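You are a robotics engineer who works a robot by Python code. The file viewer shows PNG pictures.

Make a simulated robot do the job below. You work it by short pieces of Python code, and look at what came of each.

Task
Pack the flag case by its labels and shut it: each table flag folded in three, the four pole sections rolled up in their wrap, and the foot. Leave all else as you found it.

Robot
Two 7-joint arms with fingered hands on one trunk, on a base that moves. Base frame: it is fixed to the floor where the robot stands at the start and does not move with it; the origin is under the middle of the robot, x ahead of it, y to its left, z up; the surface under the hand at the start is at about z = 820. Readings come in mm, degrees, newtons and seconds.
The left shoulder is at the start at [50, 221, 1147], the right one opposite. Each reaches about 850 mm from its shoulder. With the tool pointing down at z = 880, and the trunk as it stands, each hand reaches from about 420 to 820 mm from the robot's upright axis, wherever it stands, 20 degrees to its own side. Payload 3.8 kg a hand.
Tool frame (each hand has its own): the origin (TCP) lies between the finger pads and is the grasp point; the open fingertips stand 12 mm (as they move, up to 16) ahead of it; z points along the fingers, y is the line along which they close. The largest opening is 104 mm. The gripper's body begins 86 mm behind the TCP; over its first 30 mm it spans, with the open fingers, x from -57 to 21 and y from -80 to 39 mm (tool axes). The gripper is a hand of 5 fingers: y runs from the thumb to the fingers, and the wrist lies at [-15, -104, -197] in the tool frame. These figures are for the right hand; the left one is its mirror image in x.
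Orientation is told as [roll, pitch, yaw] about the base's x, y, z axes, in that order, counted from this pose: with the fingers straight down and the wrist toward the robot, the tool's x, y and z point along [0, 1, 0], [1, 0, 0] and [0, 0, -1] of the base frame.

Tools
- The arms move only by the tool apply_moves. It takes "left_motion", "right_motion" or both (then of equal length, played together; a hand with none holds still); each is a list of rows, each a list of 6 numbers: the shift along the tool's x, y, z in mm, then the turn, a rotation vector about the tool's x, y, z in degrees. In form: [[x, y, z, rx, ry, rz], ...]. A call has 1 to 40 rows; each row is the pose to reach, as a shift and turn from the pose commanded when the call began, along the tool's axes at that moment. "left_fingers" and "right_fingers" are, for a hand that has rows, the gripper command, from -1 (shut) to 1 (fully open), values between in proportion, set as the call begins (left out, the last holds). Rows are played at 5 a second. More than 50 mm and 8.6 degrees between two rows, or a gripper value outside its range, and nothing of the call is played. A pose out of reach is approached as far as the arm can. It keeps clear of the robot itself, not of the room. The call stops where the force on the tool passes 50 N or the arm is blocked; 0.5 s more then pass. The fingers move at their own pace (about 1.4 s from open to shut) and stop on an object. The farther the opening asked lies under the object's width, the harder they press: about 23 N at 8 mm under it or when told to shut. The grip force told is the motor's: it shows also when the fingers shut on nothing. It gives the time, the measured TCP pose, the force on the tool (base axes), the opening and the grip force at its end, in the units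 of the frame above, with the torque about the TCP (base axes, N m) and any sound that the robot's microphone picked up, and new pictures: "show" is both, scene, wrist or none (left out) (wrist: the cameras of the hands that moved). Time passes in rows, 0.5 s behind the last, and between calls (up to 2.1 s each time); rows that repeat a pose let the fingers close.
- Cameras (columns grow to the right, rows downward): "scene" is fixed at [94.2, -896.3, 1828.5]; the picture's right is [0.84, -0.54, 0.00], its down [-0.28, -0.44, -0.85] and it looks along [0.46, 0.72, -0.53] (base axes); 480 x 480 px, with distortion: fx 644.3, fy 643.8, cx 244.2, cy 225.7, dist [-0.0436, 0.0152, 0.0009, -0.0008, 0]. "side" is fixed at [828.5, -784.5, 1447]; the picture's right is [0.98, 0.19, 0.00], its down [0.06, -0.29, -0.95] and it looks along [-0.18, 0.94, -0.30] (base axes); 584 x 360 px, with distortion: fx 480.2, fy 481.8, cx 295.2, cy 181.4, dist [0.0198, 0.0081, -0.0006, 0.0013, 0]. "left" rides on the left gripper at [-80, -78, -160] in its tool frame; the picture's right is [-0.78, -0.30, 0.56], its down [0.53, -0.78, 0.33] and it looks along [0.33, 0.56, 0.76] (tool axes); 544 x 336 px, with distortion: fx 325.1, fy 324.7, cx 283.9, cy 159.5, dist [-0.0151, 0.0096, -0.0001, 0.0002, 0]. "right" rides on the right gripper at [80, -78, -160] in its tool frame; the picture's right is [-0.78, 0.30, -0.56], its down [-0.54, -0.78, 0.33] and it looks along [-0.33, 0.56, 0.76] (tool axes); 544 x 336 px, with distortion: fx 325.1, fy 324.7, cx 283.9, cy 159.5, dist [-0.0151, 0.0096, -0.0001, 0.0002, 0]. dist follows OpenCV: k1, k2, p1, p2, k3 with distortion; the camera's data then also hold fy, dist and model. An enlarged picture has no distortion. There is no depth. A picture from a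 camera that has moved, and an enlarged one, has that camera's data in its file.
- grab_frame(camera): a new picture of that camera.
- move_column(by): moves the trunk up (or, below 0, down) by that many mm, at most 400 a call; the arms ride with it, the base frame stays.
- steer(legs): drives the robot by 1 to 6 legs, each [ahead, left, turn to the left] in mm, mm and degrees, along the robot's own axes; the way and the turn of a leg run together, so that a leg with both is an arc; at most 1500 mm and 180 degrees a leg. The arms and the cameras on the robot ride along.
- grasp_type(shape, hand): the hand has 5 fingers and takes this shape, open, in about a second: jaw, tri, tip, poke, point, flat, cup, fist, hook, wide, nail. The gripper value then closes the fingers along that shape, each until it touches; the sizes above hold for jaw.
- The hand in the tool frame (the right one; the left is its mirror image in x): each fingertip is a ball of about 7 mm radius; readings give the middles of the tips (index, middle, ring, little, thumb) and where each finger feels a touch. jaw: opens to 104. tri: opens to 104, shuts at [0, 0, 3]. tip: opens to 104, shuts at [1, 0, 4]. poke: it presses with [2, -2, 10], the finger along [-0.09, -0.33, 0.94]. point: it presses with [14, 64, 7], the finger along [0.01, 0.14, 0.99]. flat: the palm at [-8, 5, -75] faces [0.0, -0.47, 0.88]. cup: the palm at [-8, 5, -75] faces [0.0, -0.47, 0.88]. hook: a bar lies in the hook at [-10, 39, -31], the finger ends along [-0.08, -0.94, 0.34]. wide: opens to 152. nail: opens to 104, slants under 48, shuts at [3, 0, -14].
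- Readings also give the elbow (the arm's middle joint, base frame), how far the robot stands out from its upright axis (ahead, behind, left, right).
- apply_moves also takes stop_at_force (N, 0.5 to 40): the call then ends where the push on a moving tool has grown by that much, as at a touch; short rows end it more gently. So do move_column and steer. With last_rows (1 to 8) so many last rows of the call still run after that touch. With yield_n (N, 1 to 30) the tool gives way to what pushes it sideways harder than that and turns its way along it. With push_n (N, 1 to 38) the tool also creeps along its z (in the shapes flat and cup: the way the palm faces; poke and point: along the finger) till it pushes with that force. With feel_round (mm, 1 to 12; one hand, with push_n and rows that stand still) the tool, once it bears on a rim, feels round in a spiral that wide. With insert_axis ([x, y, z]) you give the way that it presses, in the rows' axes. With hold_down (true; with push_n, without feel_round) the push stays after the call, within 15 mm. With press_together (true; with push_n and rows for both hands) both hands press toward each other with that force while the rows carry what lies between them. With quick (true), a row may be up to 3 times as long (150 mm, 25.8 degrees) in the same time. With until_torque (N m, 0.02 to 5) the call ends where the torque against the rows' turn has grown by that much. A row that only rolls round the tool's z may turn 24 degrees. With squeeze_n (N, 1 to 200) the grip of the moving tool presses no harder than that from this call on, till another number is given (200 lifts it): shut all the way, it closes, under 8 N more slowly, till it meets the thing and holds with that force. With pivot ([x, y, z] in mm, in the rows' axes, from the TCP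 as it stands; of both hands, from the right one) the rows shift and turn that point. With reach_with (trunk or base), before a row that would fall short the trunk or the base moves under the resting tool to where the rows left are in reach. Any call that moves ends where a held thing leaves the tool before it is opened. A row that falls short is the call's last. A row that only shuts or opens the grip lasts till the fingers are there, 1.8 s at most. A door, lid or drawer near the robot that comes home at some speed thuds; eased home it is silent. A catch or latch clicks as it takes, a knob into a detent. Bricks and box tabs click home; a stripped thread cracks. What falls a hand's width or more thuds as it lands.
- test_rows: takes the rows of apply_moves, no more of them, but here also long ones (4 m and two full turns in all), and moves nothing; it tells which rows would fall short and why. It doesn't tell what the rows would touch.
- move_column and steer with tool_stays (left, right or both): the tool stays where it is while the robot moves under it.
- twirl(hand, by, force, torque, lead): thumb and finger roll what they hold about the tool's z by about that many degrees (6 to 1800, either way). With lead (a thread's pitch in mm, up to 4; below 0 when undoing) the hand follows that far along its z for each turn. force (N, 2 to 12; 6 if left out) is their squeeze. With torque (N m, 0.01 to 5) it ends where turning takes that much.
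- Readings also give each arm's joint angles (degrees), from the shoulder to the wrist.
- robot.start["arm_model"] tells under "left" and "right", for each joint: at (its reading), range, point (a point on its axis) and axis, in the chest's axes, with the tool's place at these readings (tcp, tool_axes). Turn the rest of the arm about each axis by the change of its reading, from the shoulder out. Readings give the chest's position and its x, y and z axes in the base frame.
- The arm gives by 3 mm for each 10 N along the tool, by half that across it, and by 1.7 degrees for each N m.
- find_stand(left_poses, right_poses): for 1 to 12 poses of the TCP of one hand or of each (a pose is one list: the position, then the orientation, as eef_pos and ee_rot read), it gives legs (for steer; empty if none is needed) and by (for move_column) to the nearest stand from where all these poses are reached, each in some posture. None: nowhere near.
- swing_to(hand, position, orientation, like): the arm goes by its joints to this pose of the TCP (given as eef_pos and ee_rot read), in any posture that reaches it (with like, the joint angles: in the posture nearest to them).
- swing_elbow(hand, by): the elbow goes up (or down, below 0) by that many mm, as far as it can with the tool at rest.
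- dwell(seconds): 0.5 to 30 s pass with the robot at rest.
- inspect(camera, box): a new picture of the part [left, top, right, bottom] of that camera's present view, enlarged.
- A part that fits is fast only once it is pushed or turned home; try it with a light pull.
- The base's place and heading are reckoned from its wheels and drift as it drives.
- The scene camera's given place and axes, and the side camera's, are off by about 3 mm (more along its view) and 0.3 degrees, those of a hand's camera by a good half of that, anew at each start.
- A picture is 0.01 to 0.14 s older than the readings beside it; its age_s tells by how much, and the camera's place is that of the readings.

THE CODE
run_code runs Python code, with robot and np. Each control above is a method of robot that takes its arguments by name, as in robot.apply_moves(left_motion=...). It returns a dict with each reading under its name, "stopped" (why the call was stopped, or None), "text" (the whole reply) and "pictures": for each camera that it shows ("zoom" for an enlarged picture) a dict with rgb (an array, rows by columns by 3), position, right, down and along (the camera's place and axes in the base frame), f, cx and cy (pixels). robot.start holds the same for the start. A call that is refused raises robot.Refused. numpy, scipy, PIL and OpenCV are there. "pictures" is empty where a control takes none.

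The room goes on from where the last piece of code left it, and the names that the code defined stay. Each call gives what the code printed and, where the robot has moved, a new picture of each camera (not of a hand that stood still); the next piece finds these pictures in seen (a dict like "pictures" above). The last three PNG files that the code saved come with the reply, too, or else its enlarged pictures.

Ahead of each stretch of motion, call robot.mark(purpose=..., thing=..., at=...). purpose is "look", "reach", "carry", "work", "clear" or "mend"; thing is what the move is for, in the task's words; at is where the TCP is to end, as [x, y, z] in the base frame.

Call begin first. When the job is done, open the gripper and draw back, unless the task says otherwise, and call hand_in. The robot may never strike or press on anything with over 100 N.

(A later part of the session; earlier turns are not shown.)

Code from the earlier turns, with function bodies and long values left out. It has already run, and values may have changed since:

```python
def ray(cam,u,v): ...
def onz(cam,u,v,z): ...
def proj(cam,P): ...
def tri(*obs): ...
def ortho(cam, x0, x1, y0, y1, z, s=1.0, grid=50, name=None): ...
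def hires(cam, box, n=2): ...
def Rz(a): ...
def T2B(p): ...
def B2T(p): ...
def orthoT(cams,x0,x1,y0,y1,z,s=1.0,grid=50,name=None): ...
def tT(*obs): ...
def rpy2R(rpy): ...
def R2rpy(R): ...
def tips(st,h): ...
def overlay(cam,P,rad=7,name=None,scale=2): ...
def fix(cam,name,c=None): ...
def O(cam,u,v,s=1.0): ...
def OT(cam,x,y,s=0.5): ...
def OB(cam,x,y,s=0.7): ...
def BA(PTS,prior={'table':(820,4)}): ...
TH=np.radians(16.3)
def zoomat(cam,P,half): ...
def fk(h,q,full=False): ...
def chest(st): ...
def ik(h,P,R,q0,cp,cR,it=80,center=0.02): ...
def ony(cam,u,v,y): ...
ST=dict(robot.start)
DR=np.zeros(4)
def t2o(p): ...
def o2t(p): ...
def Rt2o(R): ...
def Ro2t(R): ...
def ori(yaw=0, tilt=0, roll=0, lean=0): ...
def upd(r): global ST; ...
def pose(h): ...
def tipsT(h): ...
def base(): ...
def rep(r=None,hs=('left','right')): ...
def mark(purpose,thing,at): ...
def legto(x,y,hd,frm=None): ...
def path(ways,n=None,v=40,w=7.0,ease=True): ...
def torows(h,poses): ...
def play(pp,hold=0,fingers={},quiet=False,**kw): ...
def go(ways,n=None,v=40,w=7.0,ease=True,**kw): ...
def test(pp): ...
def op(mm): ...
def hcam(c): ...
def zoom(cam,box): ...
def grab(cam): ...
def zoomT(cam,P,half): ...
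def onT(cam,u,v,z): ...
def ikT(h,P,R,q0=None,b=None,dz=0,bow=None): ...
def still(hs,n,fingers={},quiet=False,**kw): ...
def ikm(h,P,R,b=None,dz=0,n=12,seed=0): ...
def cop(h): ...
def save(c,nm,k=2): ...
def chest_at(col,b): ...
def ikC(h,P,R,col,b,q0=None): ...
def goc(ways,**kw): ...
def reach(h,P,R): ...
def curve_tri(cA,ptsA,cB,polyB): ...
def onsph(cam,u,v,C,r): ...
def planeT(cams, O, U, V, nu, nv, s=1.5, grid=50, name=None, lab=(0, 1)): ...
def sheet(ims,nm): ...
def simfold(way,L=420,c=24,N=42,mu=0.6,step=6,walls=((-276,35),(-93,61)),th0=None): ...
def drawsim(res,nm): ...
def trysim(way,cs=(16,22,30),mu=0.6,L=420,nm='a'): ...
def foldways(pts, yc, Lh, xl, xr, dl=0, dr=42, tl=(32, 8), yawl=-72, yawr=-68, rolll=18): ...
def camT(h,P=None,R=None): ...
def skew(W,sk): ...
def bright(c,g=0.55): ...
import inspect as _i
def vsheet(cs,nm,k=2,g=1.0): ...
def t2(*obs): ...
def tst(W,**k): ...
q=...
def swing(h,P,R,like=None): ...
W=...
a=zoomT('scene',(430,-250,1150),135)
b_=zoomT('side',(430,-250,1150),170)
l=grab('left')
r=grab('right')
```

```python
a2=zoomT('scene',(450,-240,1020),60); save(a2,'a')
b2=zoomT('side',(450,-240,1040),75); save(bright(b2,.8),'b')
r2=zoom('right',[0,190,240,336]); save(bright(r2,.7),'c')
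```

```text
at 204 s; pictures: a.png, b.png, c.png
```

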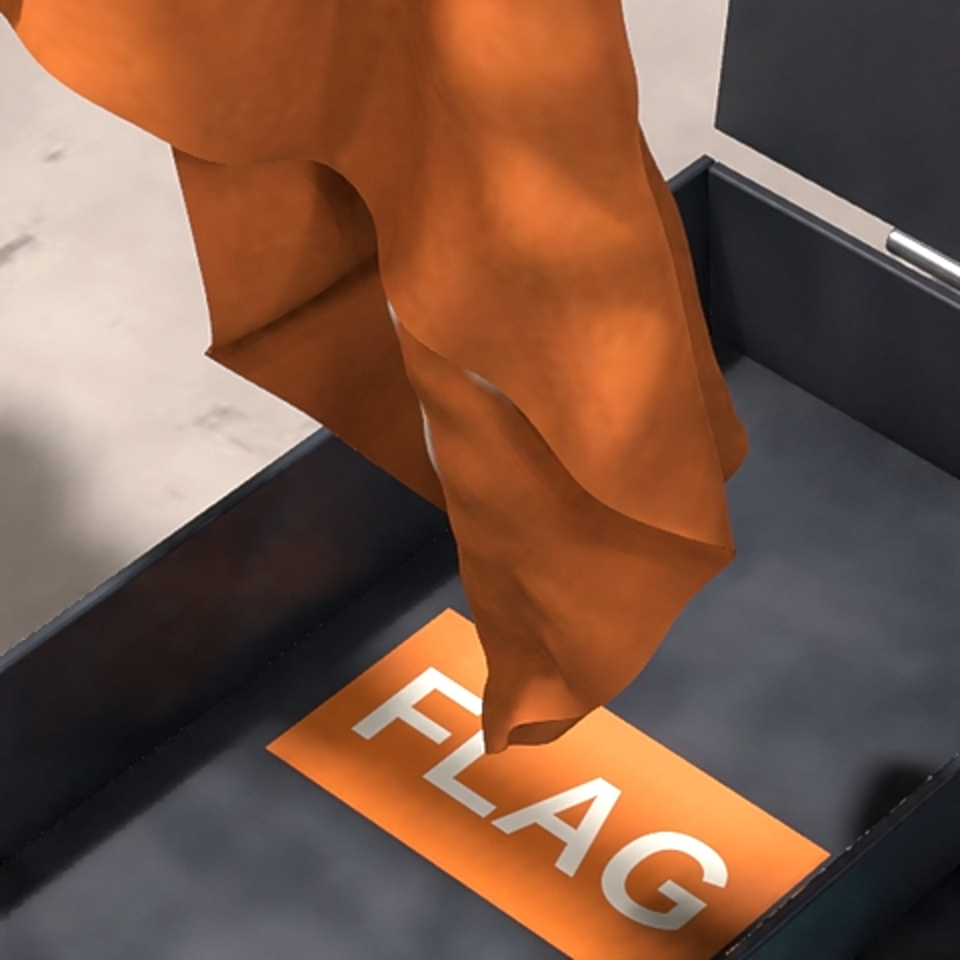

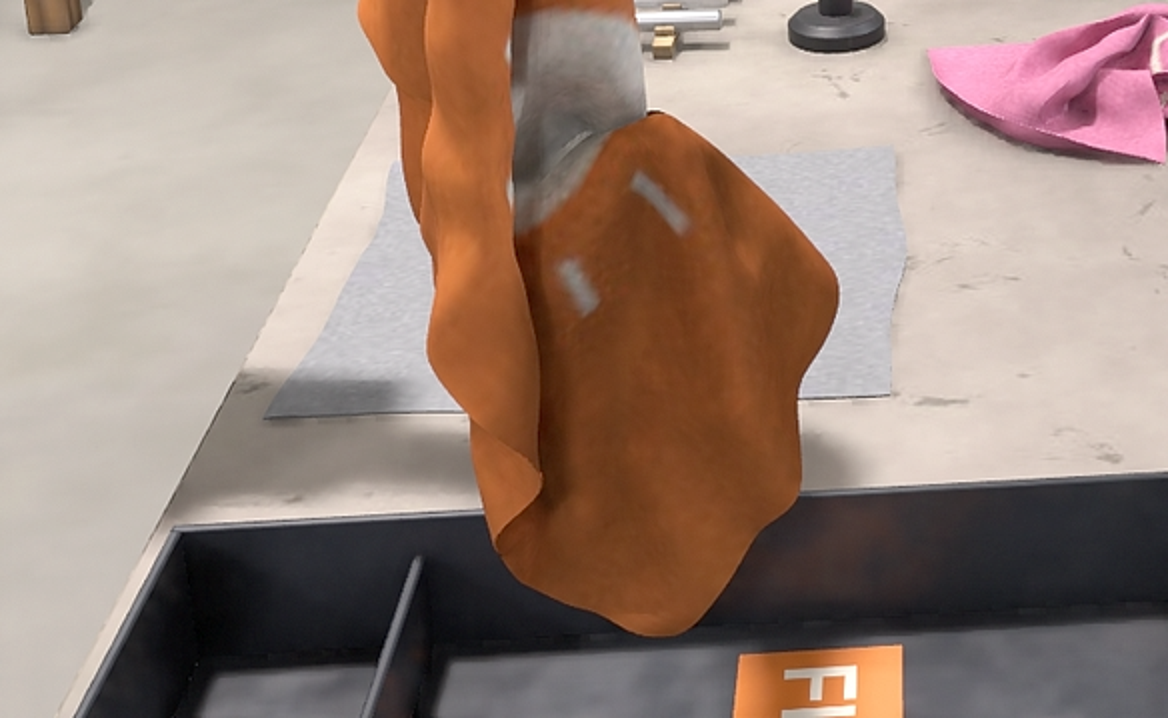

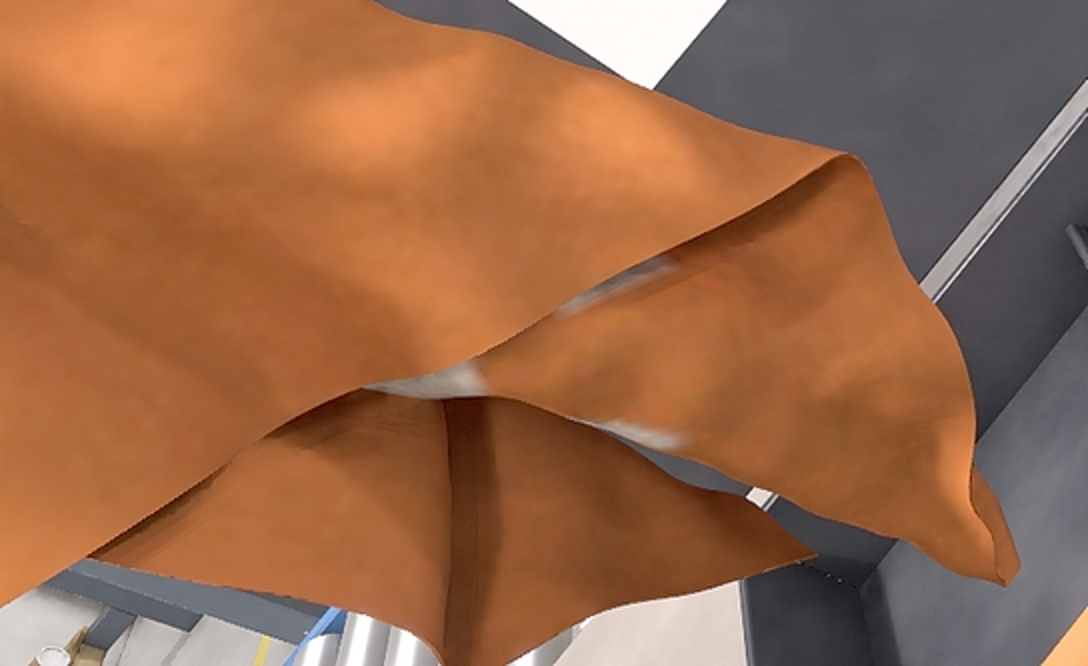

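```python
C,e=t2((a,262,441),(b_,278,377));print(C,e,np.linalg.norm(C-pose('left')[0]))
a3=zoomT('scene',C+[0,-30,10],35); save(a3,'a')
b3=zoomT('side',C+[0,-30,10],45); save(bright(b3,.8),'b')
print(proj(l,T2B(C[None])),proj(r,T2B(C[None])))
```

```text
[ 365.1 -167.4 1169.3] [0.3, 0.3] 205.75335432353046
[[537.6 433. ]] [[-74.3 372.4]]
at 204 s; pictures: a.png, b.png
```

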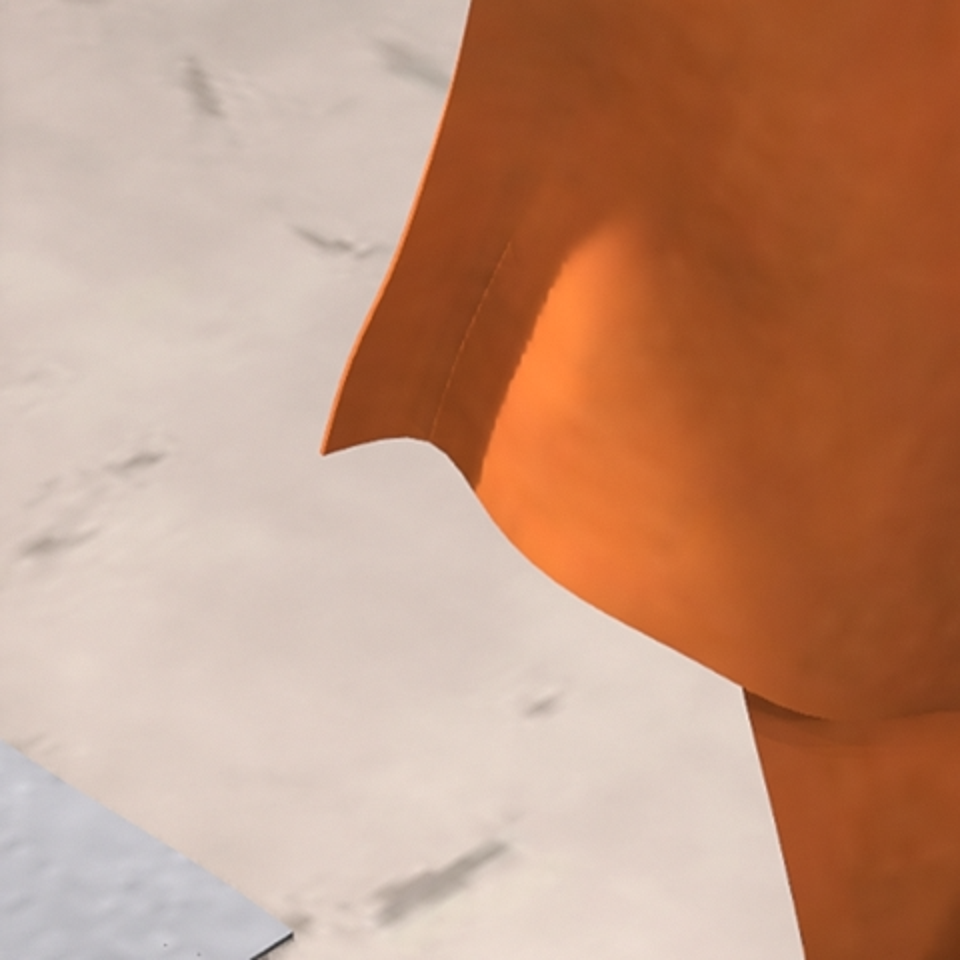

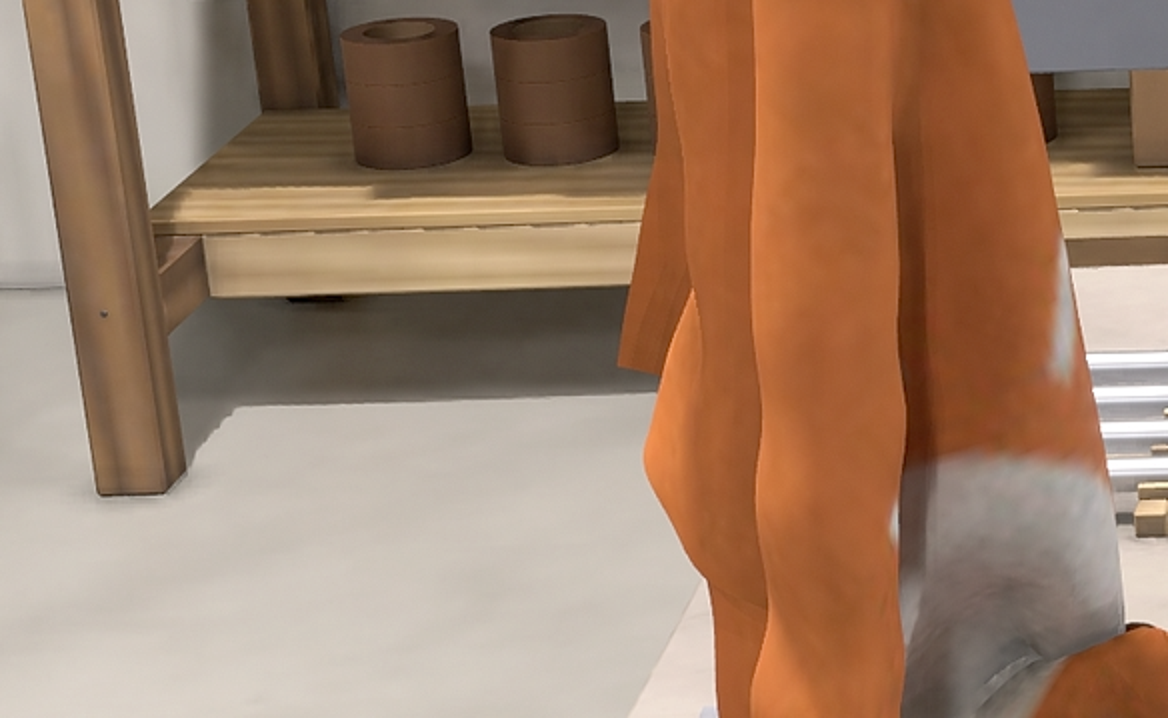

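```python
C,e=t2((a3,323,455),(b3,617,367));print(C,e)
for o in curve_tri(a3,[(360,444),(400,437),(430,441)],b3,[(617,367),(657,374),(700,385)]): print('long',o)
for o in curve_tri(a3,[(500,525),(540,570),(620,620),(740,688)],b3,[(657,374),(645,455),(660,500),(705,578),(765,612)]): print('long2',o)
for o in curve_tri(a3,[(345,370),(400,245),(450,90)],b3,[(617,367),(630,290),(660,120),(665,60),(650,10)]): print('short',o)
Pl,Rl=pose('left')
def pred(Cs,P1,dyaw,h='left'):
    P0=pose(h)[0];return (np.array(Cs,float)-P0)@Rz(np.radians(dyaw)).T+P1
print(pred(C,np.array([470,-260,1300]),65))
print(ikT('left',[470,-260,1300],ori(10,15,10)))
```

```text
[ 363.5 -167.4 1168.6] [0.4, 0.4]
long (array([ 371., -166., 1166.]), 0.0)
long (array([ 375., -168., 1165.]), 0.0)
long (array([ 375., -174., 1168.]), 0.0)
long2 (array([ 374., -187., 1162.]), 0.1)
long2 (array([ 374., -194., 1159.]), 0.1)
long2 (array([ 378., -204., 1154.]), 0.0)
long2 (array([ 386., -216., 1144.]), 0.1)
short (array([ 367., -169., 1181.]), 0.1)
short (array([ 373., -175., 1200.]), 0.1)
short (array([ 379., -180., 1221.]), 0.0)
[ 370.5 -299.4 1122.9]
(array([ 111.1,   -3.8,  -89.4,   44. ,   49.3, -109.5,   75.6]), np.float64(0.0), np.float64(0.0), array([ 264.6,    7.6, 1380.1]))
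at 204 s; pictures: none, as the robot has not moved
```

```python
P1=np.array([450,-200,1300.]);Cp=pred(C,P1,80);print(Cp)
Rg=ori(-80,0,80);pre=Cp+[0,0,8]-Rg[:,2]*60
W={'left':[([448,-218,1325],ori(-15,15,10)),(P1,ori(25,15,10))],'right':[([270,-345,1112],ori(-68,0,80)),(pre,Rg)]}
mark('mend','orange flag',Cp)
r_=goc(W,v=25,w=5.5,hold=4)
print(ST['left_fingertips'])
a=zoomT('scene',Cp+[20,0,0],60); save(a,'a')
b_=zoomT('side',Cp+[30,0,0],100); save(b_,'b')
l=grab('left'); r=grab('right'); vsheet([l,r],'c',g=.8)
```

```text
[ 364.1 -263.9 1122.9]
  | left_mean force: [-0.28, -0.09, -0.42]
  | right_mean force: [0.29, -0.06, 0.23]
  | left joints allow a turn about the tool's z of: [150.0, -20.0]
  | right joints allow a turn about the tool's z of: [10.0, -320.0]
left P [ 449.2 -198.3 1298.9] rpy [ 10.2 -15.   25.1] F [0.7, 0.1, -0.9] w 0.0 g 22.9 q [123, 2, -111, 57, 77, -115, 95]
right P [ 305.5 -274.  1143.2] rpy [ 80.1  -0.1 -79.9] F [0.7, 0.5, -0.6] w 43.6 g 0.0 q [-5, 0, -24, 132, -24, -46, 100]
base [-72.7  33.7 -34.9] chest [ -89.4   45.4 1286.1] bow 1.6 t 208.4
[[-14.0, 5.5, 4.5], [9.4, -9.5, -1.3], [25.5, -4.8, -65.3], [36.6, -5.1, -71.4], [-4.2, -0.3, 2.3]]
at 209 s; pictures: scene, right, left, side, a.png, b.png, c.png
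```

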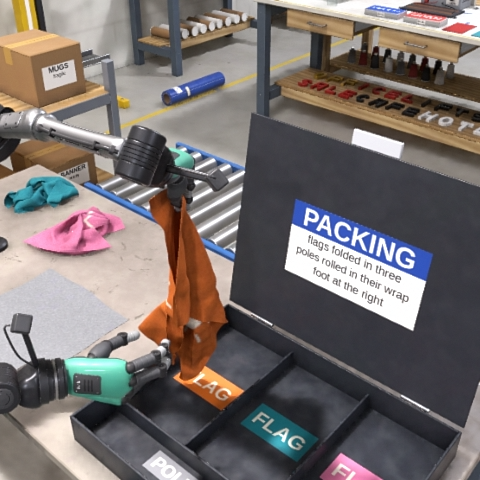

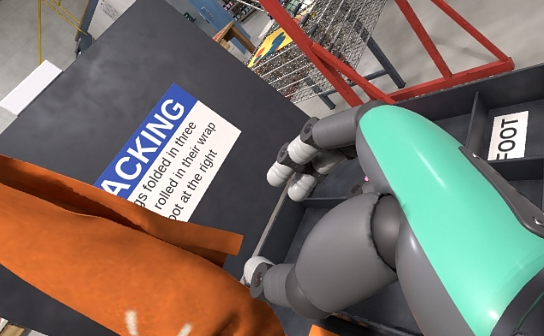

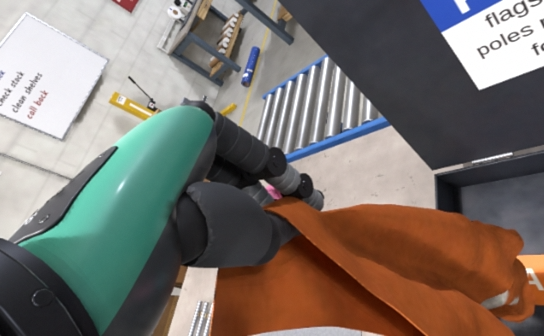

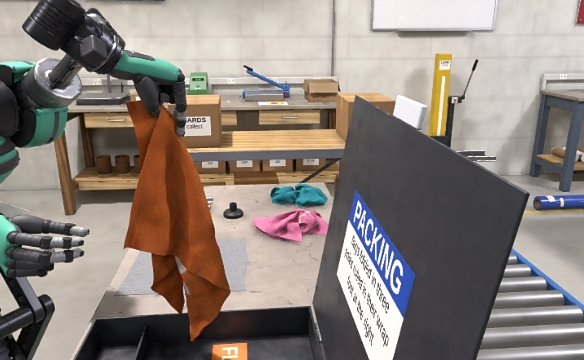

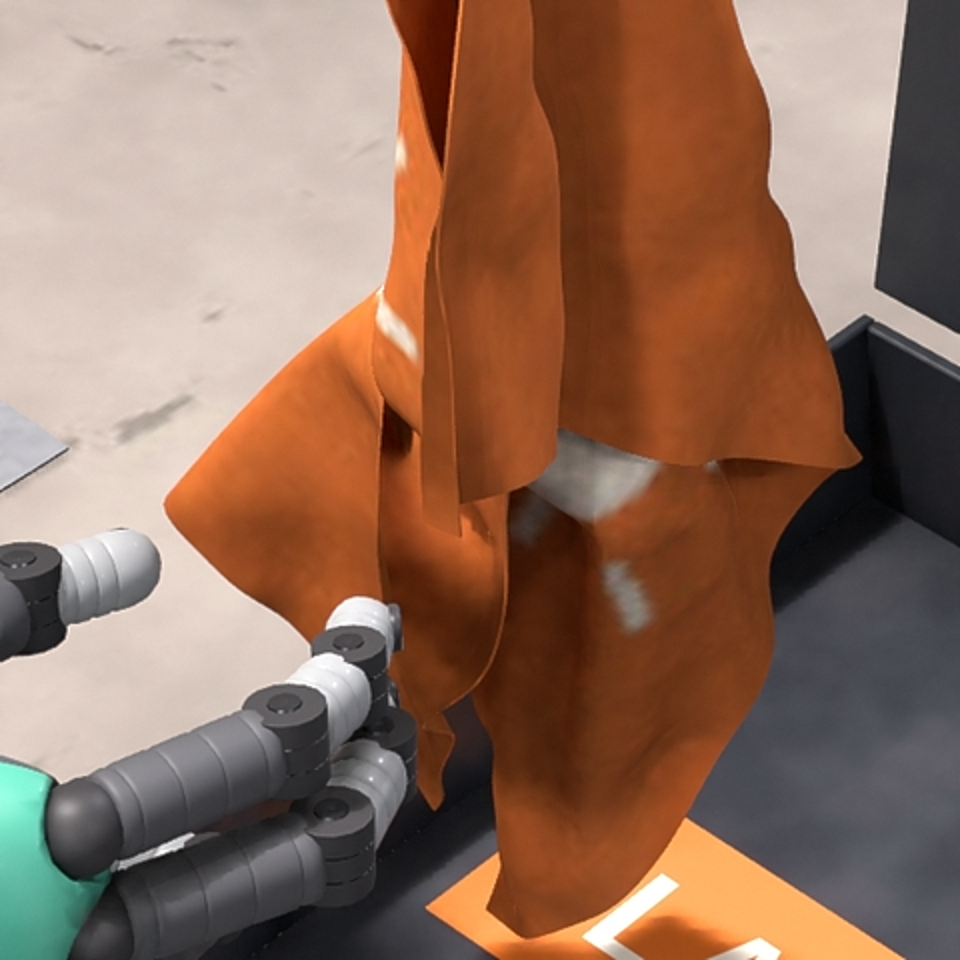

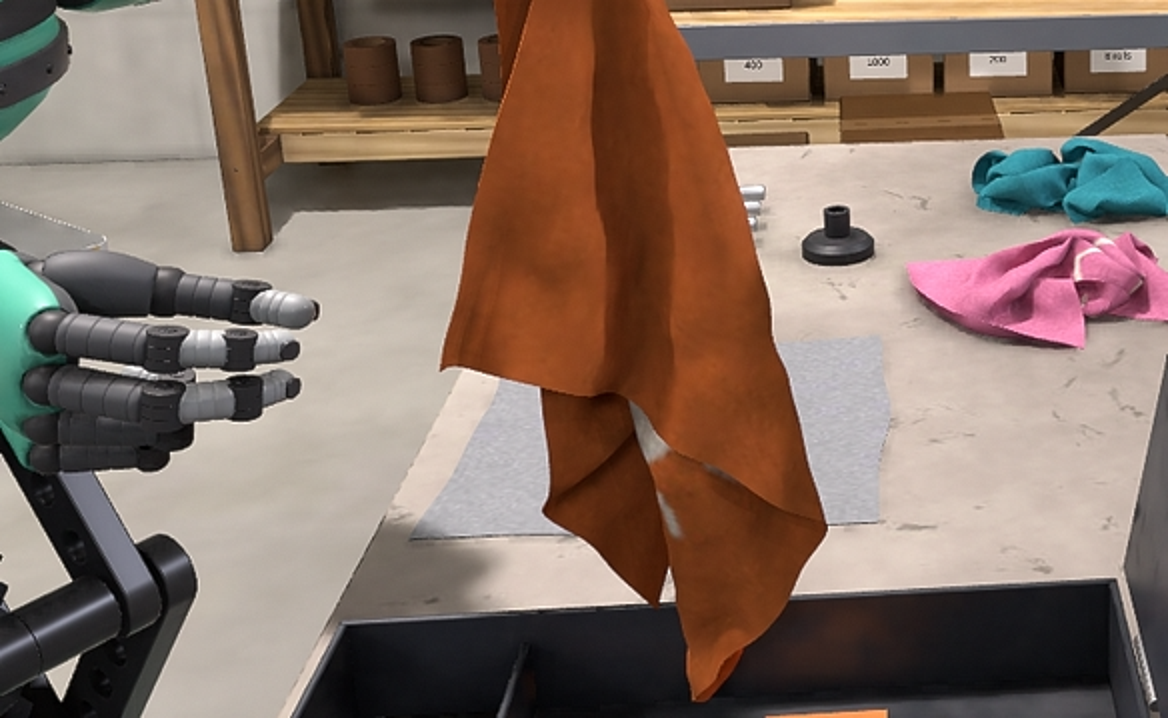

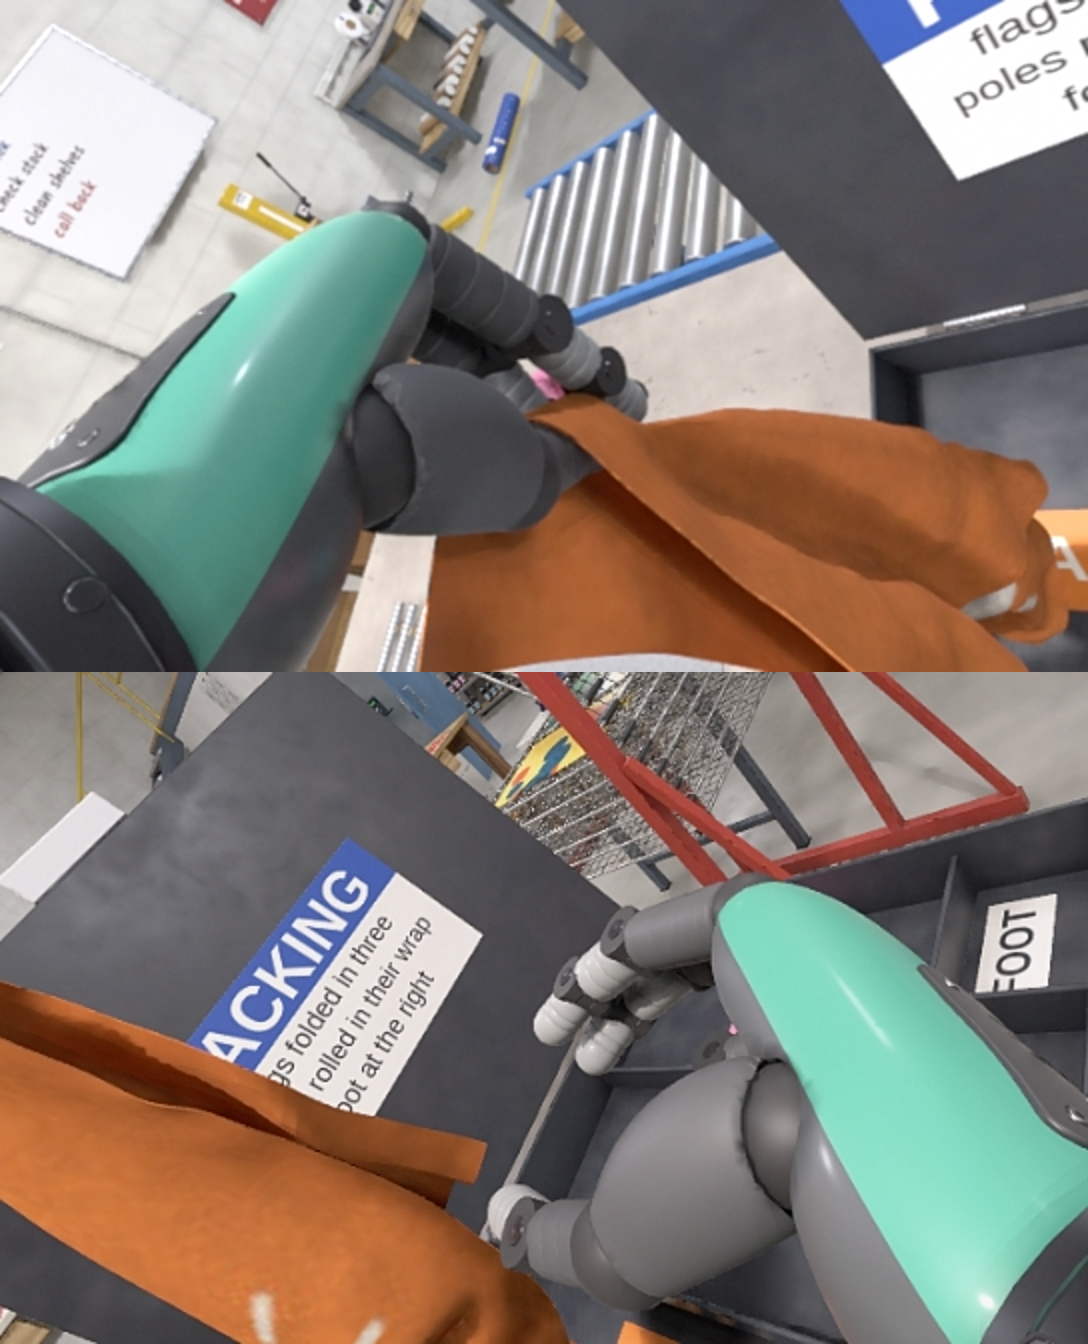

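```python
C,e=t2((a,459,535),(b_,441,369),(r,487,1143-672));print(C,e)
for o in curve_tri(r,[(480,490),(474,510)],b_,[(441,369),(470,368),(500,378),(540,388),(600,397)]): print('long',o)
for o in curve_tri(r,[(440,462),(380,452),(320,432)],b_,[(441,369),(455,300),(470,215),(500,100)]): print('short',o)
for o in curve_tri(a,[(425,528),(470,500),(520,487),(550,465)],b_,[(441,369),(470,368),(500,378),(540,388),(600,397)]): print('long s',o)
for o in curve_tri(a,[(400,150),(398,328)],r,[(262,622),(270,665),(375,655)]): print('rays',o)
P,R=pose('right');print('tool',R.T@(C-P))
```

```text
[ 370.7 -269.5 1122. ] [0.4, 0.9, 0.6]
long (array([ 371., -262., 1120.]), 0.0)
long (array([ 374., -255., 1116.]), 0.0)
short (array([ 375., -264., 1139.]), 0.1)
short (array([ 379., -256., 1160.]), 0.0)
short (array([ 384., -252., 1181.]), 0.2)
long s (array([ 370., -260., 1119.]), 0.0)
long s (array([ 383., -260., 1118.]), 0.0)
long s (array([ 397., -260., 1112.]), 0.0)
long s (array([ 415., -251., 1102.]), 0.0)
rays (array([ 438., -182., 1139.]), 0.0)
rays (array([ 426., -190., 1100.]), 0.2)
tool [-9.7  7.  67.7]
at 209 s; pictures: none, as the robot has not moved
```

```python
Rg=ori(-80,0,80)
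r_=goc({'right':[([345,-268,1139],Rg),([381.5,-261,1136],Rg)]},v=22,hold=1)
if r_ is not None:
    save(bright(zoom('right',[170,150,350,290]),.8),'a')
    r_=still(['right'],2,fingers={'right':-1},squeeze_n=12)
print(ST['right_fingertips'],ST['left_fingertips'])
save(bright(zoom('right',[170,150,350,290]),.8),'b')
save(zoomT('side',[390,-260,1135],45),'c')
```

```text
| right joints allow a turn about the tool's z of: [40.0, -240.0]
right P [ 381.9 -263.4 1136.1] rpy [ 80.2  -0.1 -80.4] F [0.4, 0.5, -0.5] w 43.6 g 0.0 q [14, 6, -36, 116, -31, -52, 122]
base [-72.7  33.7 -34.9] chest [ -90.2   45.4 1285.3] bow 1.6 t 213.3
  | left_mean force: [0.02, 0.13, -0.14]
  | right_mean force: [-0.12, 0.03, 0.15]
  | right joints allow a turn about the tool's z of: [40.0, -240.0]
right P [ 381.9 -263.7 1135.9] rpy [ 80.1  -0.2 -80.4] F [-0.1, 1.6, 0.4] w 0.0 g 8.5 q [14, 6, -35, 116, -31, -52, 122]
base [-72.7  33.7 -34.9] chest [ -90.1   45.4 1285.3] bow 1.6 t 216.0
[[8.5, 2.9, 3.9], [-8.8, 1.8, 5.2], [-24.5, -7.3, -55.4], [-36.8, -8.0, -61.5], [0.5, -9.9, 4.4]] [[-14.0, 5.5, 4.5], [9.4, -9.5, -1.3], [25.5, -4.8, -65.3], [36.6, -5.1, -71.4], [-4.2, -0.3, 2.3]]
at 217 s; pictures: scene, right, side, a.png, b.png, c.png
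```

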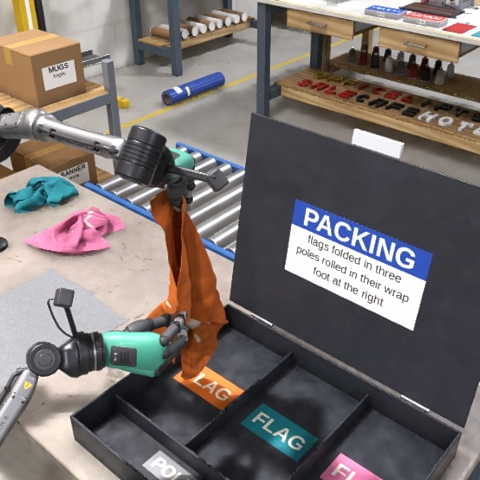

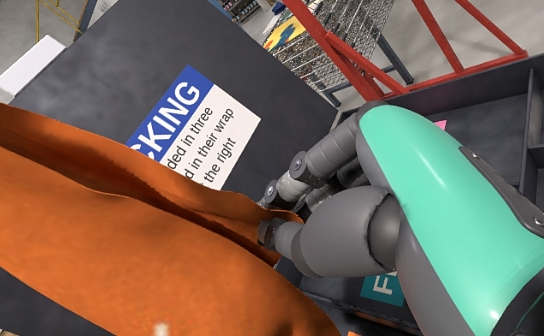

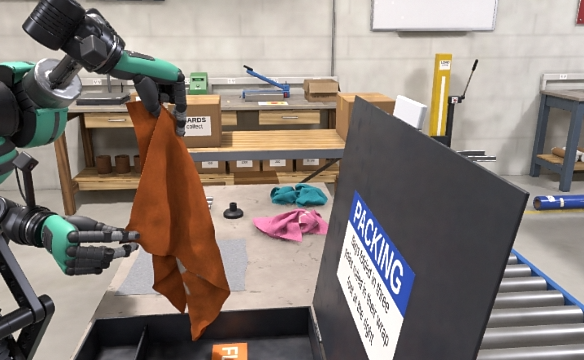

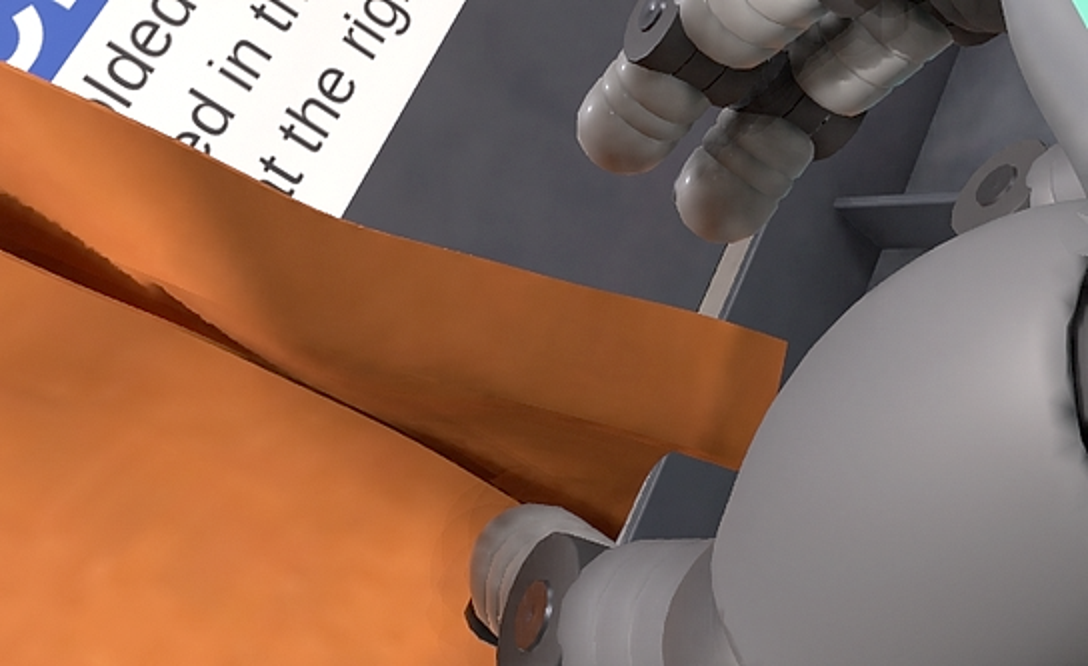

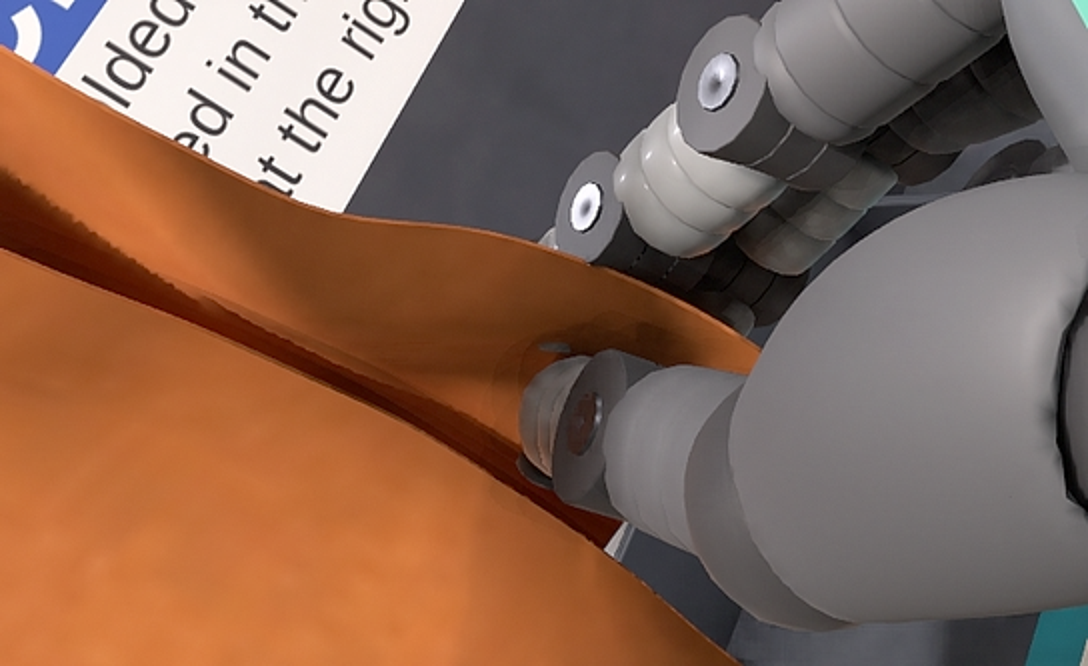

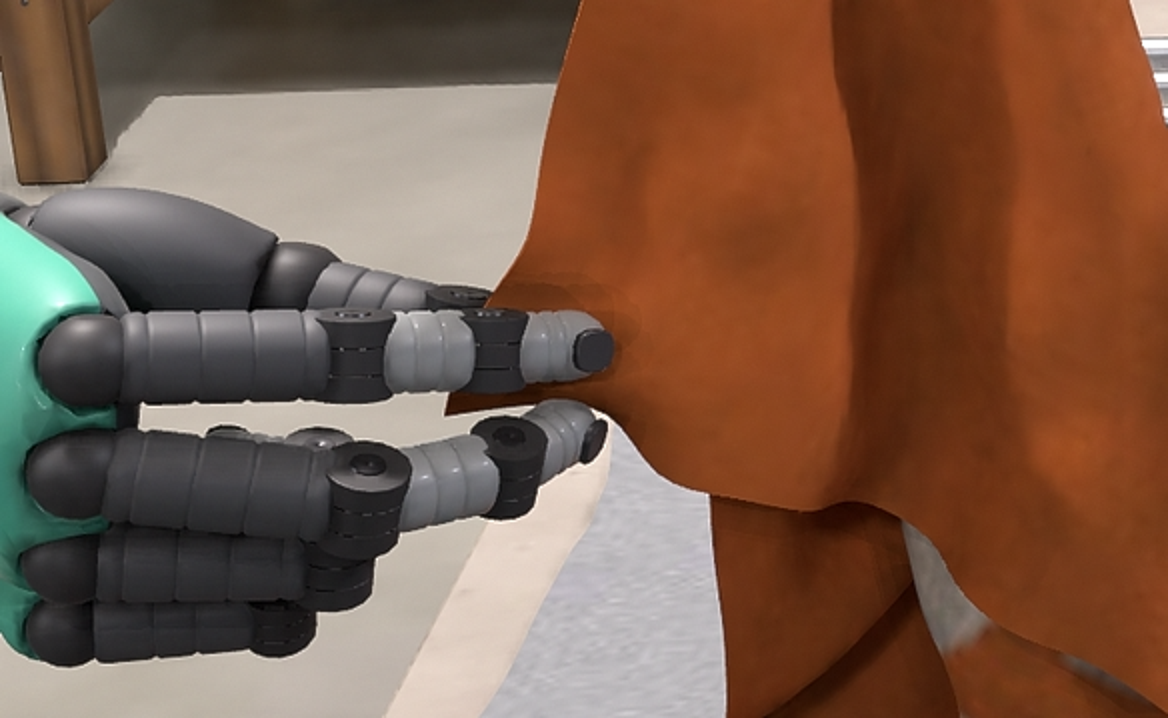

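```python
s1=zoomT('side',[380,-260,1132],25); s2=zoomT('scene',[380,-260,1132],22)
overlay(s1,T2B(tipsT('right')[[0,1,4]]),name='a.png'); overlay(s2,T2B(tipsT('right')[[0,1,4]]),name='b.png')
print(tipsT('right'))
r_=upd(robot.dwell(seconds=0.5)); rep(r_,['right']); print(ST['right_fingertips'],ST['right_touch'])
```

```text
[[ 387.6 -265.6 1143.6]
 [ 385.8 -264.9 1126.3]
 [ 322.8 -266.4 1121.3]
 [ 314.6 -267.1 1110.2]
 [ 384.6 -253.2 1135.6]]
  | left_mean force: [-0.05, -0.26, 0.14]
  | right_mean force: [0.05, 0.01, 0.15]
right P [ 381.9 -263.8 1135.9] rpy [ 80.1  -0.2 -80.4] F [-0.4, -0.5, -0.1] w 0.0 g 11.9 q [14, 6, -35, 116, -31, -52, 122]
base [-72.7  33.7 -34.9] chest [ -90.1   45.4 1285.3] bow 1.6 t 220.1
[[8.1, 3.4, 3.8], [-12.1, -1.4, 2.9], [-24.8, -3.7, -65.2], [-36.2, -5.0, -70.0], [1.3, -5.8, 3.1]] [None, None, None, None, [-4.9, -18.0, 11.9]]
at 220 s; pictures: scene, side, a.png, b.png
```

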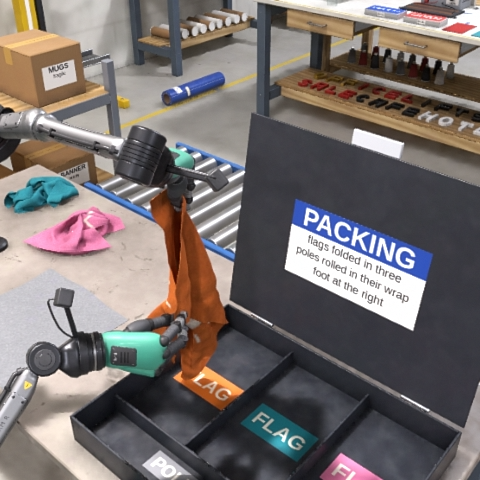

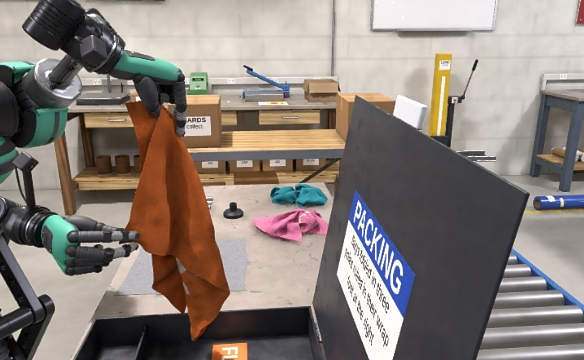

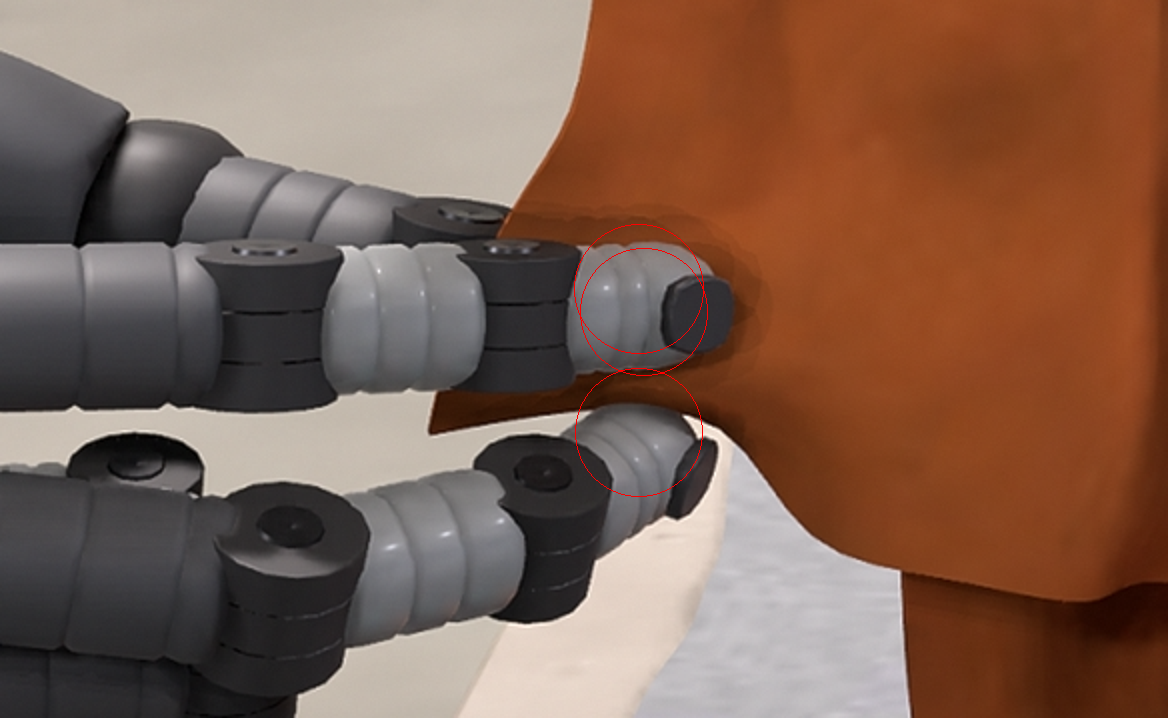

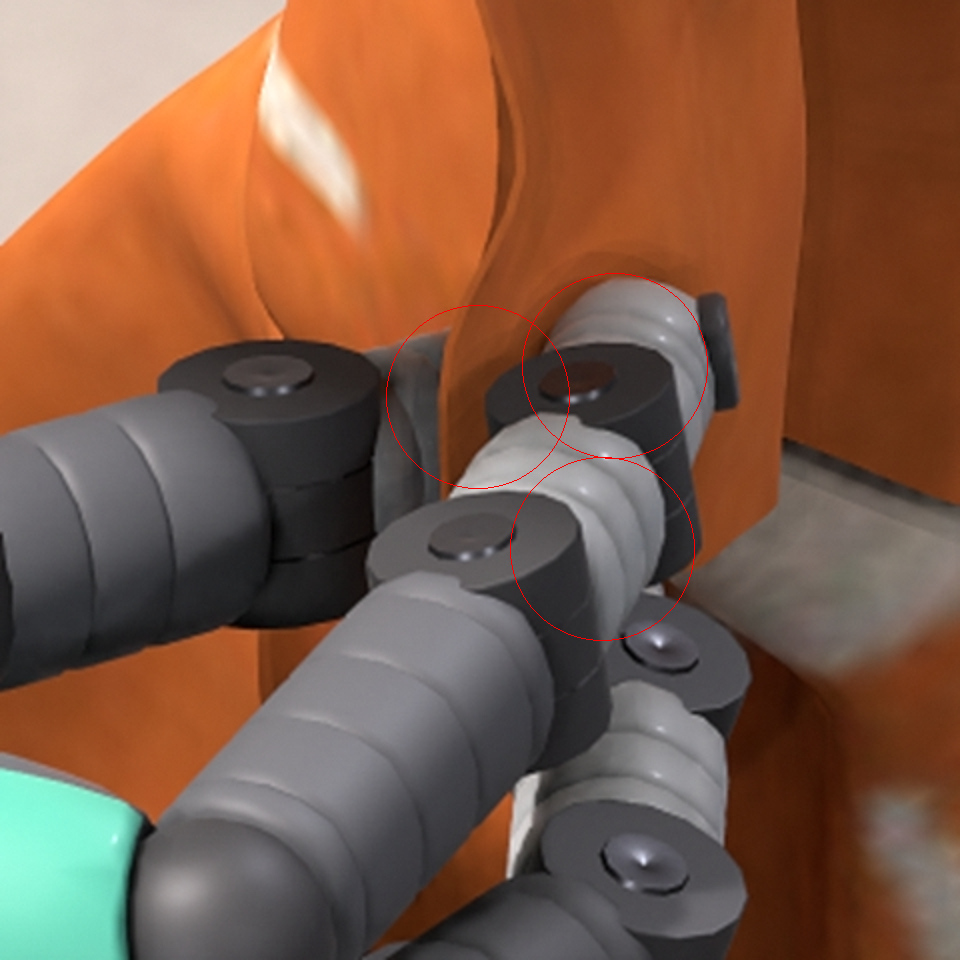

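```python
W={'right':[([375,-320,1190],ori(-62,5,58)),([385,-330,1270],ori(-42,10,32)),([430,-290,1370],ori(-15,15,0))],
   'left':[([478,-190,1275],ori(10,12,-12)),([482,-183,1238],ori(-2,8,-42)),([446,-232,1200],ori(-15,0,-75))]}
pp=path(W,v=25,w=5.5)
print([round(np.linalg.norm(p-q)) for (p,R),(q,S) in zip(pp['left'],pp['right'])])
print([round(np.linalg.norm(camT('left',p,R)-camT('right',q,S))) for (p,R),(q,S) in zip(pp['left'],pp['right'])])
mark('mend','orange flag',[446,-232,1200])
r_=goc(W,v=25,w=5.5,hold=2)
print(ST['right_fingertips'],ST['left_fingertips'])
a=zoomT('scene',(440,-260,1150),135); save(a,'a')
b_=zoomT('side',(440,-260,1150),170); save(b_,'b')
l=grab('left'); r=grab('right'); vsheet([l,r],'c',g=.8)
```

```text
[188, 187, 188, 189, 189, 188, 185, 181, 179, 177, 177, 177, 179, 179, 177, 173, 170, 169, 171, 177, 180]
[267, 247, 224, 203, 184, 167, 154, 147, 143, 143, 148, 156, 167, 178, 185, 191, 196, 202, 209, 217, 221]
  | left_mean force: [0.21, -0.31, 0.51]
  | right_mean force: [-0.44, 0.12, -0.16]
  | left joints allow a turn about the tool's z of: [360.0, -160.0]
  | right joints allow a turn about the tool's z of: [80.0, -70.0]
right P [ 430.1 -289.3 1368.5] rpy [  0.5 -14.8 -15. ] F [-0.1, -0.1, -0.5] w 0.0 g 11.8 q [95, 9, -48, 72, 48, -87, 29]
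left P [ 448.  -231.9 1200.1] rpy [-75.2   0.  -14.9] F [0.5, -0.4, -0.2] w 0.0 g 22.8 q [85, 61, -91, 112, 16, -20, 153]
base [-72.7  33.6 -34.9] chest [ -88.9   44.4 1287.8] bow 1.6 t 225.2
[[9.3, 5.2, 3.4], [-12.6, -2.3, 3.3], [-24.8, -3.7, -65.2], [-36.2, -5.0, -70.0], [1.3, -6.1, 3.0]] [[-14.0, 5.5, 4.5], [10.0, -9.2, -1.0], [25.5, -4.8, -65.3], [36.6, -5.1, -71.4], [-4.0, 0.6, 2.0]]
at 226 s; pictures: scene, right, left, side, a.png, b.png, c.png
```

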